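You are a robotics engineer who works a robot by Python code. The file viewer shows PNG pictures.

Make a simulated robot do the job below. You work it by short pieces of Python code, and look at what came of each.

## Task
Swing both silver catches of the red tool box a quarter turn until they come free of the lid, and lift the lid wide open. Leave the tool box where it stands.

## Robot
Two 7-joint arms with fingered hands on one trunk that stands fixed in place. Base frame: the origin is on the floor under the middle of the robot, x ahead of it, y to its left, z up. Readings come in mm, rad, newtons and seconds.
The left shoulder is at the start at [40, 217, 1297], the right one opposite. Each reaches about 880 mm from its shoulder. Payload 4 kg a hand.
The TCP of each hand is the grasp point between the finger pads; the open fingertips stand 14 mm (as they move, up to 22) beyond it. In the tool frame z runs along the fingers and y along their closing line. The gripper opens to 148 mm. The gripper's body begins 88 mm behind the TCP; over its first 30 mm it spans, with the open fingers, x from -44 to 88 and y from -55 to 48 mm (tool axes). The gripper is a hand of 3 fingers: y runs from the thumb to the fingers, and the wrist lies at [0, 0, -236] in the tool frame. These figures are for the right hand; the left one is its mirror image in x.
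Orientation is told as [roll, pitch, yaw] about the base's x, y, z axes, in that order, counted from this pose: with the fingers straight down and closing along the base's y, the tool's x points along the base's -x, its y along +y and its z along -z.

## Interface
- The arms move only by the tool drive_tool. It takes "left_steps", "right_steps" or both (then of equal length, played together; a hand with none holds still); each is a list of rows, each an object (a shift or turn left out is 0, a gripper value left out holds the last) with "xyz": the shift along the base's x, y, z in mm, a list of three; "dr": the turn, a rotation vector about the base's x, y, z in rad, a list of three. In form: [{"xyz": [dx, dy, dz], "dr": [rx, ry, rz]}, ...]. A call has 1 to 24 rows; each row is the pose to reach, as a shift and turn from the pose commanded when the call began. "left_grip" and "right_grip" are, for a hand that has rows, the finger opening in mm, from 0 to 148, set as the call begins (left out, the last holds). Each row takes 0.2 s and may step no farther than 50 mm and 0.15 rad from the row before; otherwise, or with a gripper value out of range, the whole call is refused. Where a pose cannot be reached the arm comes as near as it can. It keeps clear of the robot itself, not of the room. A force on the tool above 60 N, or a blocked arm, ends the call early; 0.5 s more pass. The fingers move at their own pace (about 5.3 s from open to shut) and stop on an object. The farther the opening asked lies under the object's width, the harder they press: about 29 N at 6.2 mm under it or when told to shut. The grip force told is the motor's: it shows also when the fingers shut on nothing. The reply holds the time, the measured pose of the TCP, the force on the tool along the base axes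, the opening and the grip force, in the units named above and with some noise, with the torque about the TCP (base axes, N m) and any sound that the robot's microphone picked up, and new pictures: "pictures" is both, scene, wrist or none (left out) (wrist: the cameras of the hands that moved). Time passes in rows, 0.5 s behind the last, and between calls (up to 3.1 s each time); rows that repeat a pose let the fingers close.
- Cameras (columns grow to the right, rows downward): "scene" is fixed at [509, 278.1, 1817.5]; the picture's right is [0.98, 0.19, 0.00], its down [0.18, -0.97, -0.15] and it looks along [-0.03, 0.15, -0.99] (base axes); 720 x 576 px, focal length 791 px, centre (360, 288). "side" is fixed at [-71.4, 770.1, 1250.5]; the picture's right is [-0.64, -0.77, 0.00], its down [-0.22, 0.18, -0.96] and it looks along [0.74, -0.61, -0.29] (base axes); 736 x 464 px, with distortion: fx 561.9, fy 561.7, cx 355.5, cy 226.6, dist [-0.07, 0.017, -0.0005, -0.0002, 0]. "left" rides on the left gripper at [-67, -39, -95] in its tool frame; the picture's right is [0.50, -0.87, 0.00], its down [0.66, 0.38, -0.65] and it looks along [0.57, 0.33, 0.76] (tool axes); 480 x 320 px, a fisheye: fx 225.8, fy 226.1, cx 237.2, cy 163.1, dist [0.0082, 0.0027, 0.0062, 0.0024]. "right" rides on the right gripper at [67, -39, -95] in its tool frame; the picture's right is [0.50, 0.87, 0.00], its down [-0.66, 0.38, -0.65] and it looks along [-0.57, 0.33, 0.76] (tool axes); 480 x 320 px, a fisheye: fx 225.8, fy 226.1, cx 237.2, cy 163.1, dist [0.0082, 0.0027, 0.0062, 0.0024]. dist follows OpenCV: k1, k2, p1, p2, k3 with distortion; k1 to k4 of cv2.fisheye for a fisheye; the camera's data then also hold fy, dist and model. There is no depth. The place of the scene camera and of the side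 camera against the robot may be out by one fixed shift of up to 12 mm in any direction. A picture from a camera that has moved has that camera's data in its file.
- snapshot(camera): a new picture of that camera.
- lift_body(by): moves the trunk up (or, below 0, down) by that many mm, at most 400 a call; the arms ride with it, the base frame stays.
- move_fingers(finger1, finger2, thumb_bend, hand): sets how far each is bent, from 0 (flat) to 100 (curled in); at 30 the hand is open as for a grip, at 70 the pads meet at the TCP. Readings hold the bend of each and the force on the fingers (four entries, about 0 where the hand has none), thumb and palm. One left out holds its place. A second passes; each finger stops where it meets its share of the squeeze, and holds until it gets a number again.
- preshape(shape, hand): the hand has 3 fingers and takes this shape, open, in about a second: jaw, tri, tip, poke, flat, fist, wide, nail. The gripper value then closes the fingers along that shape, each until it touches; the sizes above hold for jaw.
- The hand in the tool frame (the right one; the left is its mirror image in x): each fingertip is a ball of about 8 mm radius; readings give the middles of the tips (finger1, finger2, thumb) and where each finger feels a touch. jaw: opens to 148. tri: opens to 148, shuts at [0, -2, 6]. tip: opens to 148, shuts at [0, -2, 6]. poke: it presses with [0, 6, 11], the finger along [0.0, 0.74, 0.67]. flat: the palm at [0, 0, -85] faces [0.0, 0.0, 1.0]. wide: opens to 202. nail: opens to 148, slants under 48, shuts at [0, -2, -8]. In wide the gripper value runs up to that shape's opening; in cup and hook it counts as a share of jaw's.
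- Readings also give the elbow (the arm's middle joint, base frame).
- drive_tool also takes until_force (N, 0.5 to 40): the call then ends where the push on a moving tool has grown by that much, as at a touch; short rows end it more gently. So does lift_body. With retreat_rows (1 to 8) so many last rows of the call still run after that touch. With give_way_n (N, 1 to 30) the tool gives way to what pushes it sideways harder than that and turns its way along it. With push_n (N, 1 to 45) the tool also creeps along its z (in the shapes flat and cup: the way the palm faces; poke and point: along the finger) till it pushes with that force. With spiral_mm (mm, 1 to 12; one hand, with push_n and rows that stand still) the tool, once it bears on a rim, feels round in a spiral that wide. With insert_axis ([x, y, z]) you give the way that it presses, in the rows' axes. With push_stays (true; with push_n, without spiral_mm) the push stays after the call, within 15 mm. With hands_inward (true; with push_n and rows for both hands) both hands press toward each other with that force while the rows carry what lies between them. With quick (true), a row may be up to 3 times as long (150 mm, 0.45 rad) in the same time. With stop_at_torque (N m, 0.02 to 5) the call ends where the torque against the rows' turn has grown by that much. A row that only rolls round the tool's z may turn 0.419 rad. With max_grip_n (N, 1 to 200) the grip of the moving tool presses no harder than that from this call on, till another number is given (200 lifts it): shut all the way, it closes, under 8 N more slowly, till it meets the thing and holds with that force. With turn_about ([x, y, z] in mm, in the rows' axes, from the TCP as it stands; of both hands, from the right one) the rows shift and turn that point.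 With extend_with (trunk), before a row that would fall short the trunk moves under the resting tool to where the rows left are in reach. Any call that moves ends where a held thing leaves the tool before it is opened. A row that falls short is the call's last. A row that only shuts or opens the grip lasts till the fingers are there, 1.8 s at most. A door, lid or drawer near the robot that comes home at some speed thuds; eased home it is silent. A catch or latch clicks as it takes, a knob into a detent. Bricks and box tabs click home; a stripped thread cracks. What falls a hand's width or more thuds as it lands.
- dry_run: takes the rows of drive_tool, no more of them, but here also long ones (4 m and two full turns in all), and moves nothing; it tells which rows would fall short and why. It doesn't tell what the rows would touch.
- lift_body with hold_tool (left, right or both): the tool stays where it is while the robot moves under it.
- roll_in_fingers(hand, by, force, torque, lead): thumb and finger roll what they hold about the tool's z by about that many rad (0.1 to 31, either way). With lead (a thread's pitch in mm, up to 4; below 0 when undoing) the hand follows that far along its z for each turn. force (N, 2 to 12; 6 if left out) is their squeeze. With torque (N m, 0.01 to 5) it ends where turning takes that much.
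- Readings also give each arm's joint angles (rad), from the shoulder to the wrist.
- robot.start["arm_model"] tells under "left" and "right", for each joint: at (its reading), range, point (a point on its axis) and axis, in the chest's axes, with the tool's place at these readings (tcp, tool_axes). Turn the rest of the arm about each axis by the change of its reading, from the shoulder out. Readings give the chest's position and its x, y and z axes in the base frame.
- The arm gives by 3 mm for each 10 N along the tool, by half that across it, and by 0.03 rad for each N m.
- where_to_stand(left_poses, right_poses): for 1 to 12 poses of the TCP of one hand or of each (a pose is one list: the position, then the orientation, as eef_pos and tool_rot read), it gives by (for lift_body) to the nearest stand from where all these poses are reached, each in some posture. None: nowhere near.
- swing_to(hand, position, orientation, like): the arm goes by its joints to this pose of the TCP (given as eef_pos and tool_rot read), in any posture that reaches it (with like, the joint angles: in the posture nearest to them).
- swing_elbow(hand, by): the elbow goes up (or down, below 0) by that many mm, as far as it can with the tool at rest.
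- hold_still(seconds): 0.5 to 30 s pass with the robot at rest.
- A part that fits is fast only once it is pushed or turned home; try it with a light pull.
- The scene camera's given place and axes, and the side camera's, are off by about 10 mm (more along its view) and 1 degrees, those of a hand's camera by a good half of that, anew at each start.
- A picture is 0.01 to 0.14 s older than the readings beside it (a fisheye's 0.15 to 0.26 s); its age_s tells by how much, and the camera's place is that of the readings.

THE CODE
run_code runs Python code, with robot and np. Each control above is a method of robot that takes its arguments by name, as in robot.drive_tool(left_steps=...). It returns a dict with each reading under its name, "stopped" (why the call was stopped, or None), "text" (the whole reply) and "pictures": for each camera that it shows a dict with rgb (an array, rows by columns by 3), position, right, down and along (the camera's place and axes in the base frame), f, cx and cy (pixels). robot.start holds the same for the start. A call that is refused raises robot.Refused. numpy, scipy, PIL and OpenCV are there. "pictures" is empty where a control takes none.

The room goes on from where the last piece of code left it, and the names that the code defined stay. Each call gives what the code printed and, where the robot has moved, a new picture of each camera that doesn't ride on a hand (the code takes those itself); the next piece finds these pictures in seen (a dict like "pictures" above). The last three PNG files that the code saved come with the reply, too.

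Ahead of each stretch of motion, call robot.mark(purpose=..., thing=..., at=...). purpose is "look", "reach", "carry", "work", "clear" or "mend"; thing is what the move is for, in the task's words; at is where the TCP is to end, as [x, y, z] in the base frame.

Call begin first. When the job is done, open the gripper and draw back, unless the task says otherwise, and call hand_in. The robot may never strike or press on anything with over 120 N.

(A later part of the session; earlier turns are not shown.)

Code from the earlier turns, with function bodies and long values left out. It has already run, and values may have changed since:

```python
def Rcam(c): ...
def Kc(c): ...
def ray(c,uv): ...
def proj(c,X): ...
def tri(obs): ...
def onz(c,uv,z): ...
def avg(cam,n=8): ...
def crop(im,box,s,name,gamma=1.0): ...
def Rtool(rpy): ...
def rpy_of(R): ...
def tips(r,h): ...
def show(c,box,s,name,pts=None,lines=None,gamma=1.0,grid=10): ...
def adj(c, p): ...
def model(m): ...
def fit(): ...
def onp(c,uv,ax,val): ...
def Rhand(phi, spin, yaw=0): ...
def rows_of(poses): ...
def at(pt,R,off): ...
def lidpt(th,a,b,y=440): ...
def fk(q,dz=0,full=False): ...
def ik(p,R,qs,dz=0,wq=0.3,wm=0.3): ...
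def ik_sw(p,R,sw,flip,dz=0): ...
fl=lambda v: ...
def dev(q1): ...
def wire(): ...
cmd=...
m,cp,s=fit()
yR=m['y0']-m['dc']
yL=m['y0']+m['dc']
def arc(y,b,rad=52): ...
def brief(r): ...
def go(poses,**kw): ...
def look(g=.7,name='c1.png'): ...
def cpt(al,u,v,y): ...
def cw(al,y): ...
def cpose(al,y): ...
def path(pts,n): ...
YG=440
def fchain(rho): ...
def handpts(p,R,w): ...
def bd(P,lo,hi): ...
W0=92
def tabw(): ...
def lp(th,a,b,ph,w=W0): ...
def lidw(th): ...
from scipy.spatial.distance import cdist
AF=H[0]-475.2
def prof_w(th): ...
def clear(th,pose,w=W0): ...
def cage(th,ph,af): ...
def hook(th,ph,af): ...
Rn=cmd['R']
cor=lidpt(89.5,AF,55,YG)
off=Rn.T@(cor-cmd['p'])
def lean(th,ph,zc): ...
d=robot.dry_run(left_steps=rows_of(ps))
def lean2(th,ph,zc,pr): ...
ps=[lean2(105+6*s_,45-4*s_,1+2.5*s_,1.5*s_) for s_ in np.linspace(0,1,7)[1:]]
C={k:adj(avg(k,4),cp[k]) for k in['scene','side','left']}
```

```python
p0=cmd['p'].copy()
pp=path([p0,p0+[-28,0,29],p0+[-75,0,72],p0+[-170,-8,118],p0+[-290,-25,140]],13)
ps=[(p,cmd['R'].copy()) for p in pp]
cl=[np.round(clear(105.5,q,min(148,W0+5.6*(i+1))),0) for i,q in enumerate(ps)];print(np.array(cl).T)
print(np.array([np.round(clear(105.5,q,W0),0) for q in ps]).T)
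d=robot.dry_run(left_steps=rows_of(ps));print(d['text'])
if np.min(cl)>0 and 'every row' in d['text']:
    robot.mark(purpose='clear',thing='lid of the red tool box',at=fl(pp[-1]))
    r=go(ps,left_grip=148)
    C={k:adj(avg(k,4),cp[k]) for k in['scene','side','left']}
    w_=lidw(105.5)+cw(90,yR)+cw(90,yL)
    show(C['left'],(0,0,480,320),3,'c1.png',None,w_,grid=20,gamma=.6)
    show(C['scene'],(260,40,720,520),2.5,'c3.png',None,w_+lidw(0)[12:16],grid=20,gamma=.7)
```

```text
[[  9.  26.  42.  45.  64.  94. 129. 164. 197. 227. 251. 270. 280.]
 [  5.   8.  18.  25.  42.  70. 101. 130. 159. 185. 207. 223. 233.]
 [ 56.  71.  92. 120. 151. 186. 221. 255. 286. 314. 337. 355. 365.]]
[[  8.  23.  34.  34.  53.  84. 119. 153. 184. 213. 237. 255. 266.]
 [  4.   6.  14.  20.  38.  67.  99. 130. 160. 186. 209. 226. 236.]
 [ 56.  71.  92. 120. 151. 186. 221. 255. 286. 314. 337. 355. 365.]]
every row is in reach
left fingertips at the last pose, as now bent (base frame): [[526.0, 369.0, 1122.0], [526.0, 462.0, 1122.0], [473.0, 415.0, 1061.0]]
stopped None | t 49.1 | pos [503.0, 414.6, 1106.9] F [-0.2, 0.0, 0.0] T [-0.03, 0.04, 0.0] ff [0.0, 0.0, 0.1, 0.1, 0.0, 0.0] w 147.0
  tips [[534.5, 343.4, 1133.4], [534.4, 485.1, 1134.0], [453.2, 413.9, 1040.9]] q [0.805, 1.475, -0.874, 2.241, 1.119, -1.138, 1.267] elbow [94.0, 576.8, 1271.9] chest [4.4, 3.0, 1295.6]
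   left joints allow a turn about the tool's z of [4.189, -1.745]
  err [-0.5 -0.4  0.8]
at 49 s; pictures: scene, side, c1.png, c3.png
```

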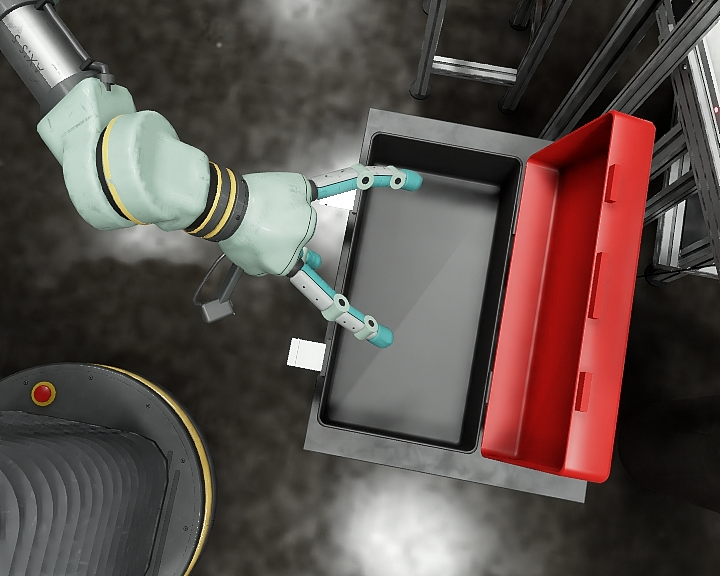

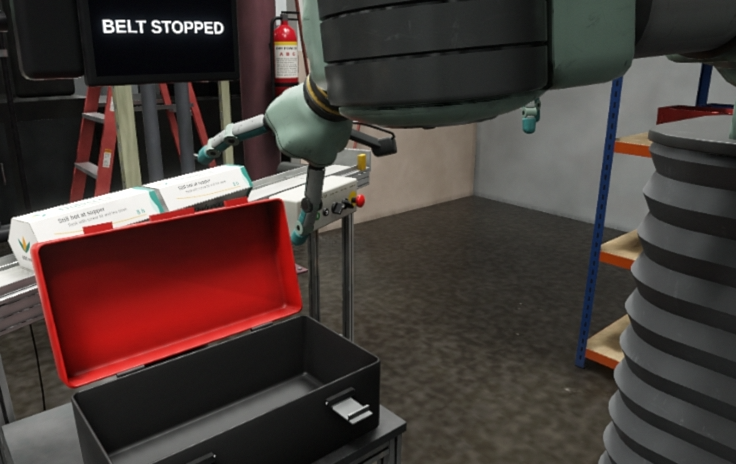

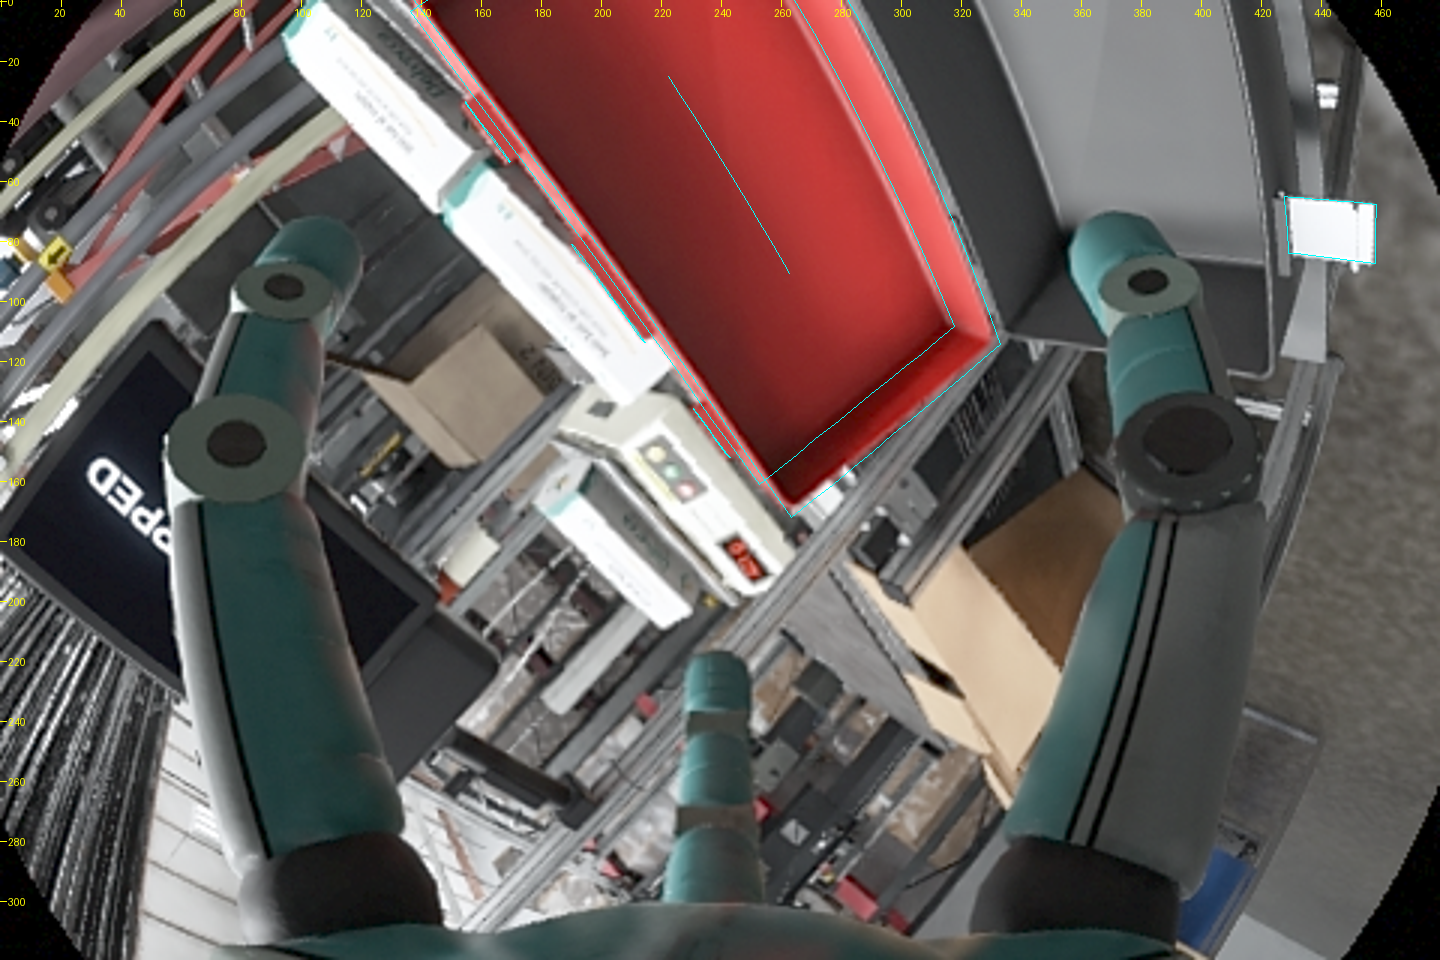

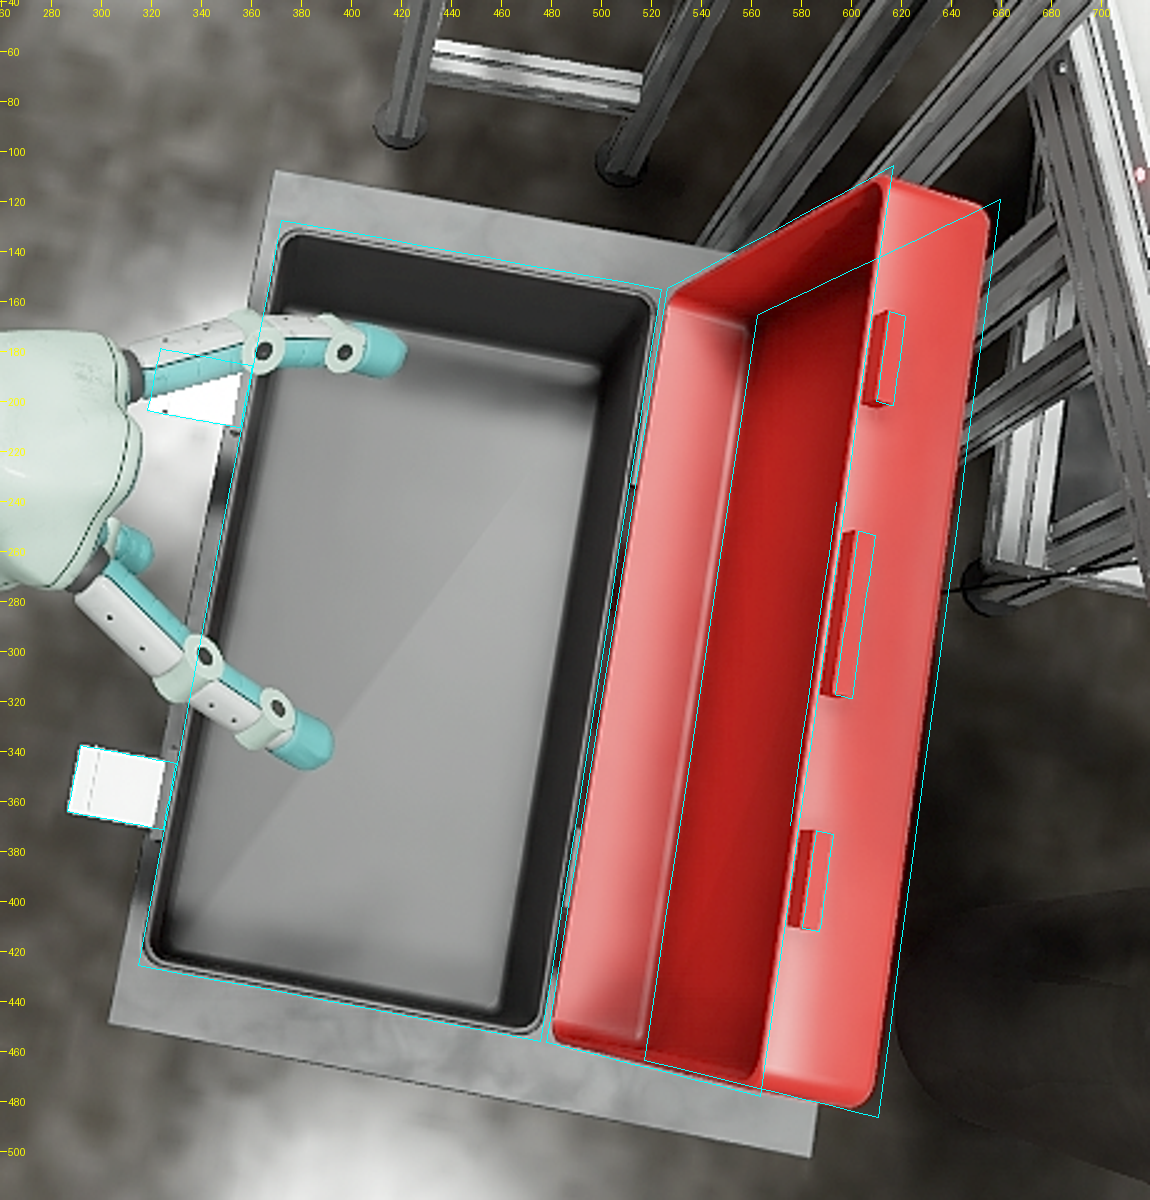

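Request:
hand_in()

```text
Handed in.
```

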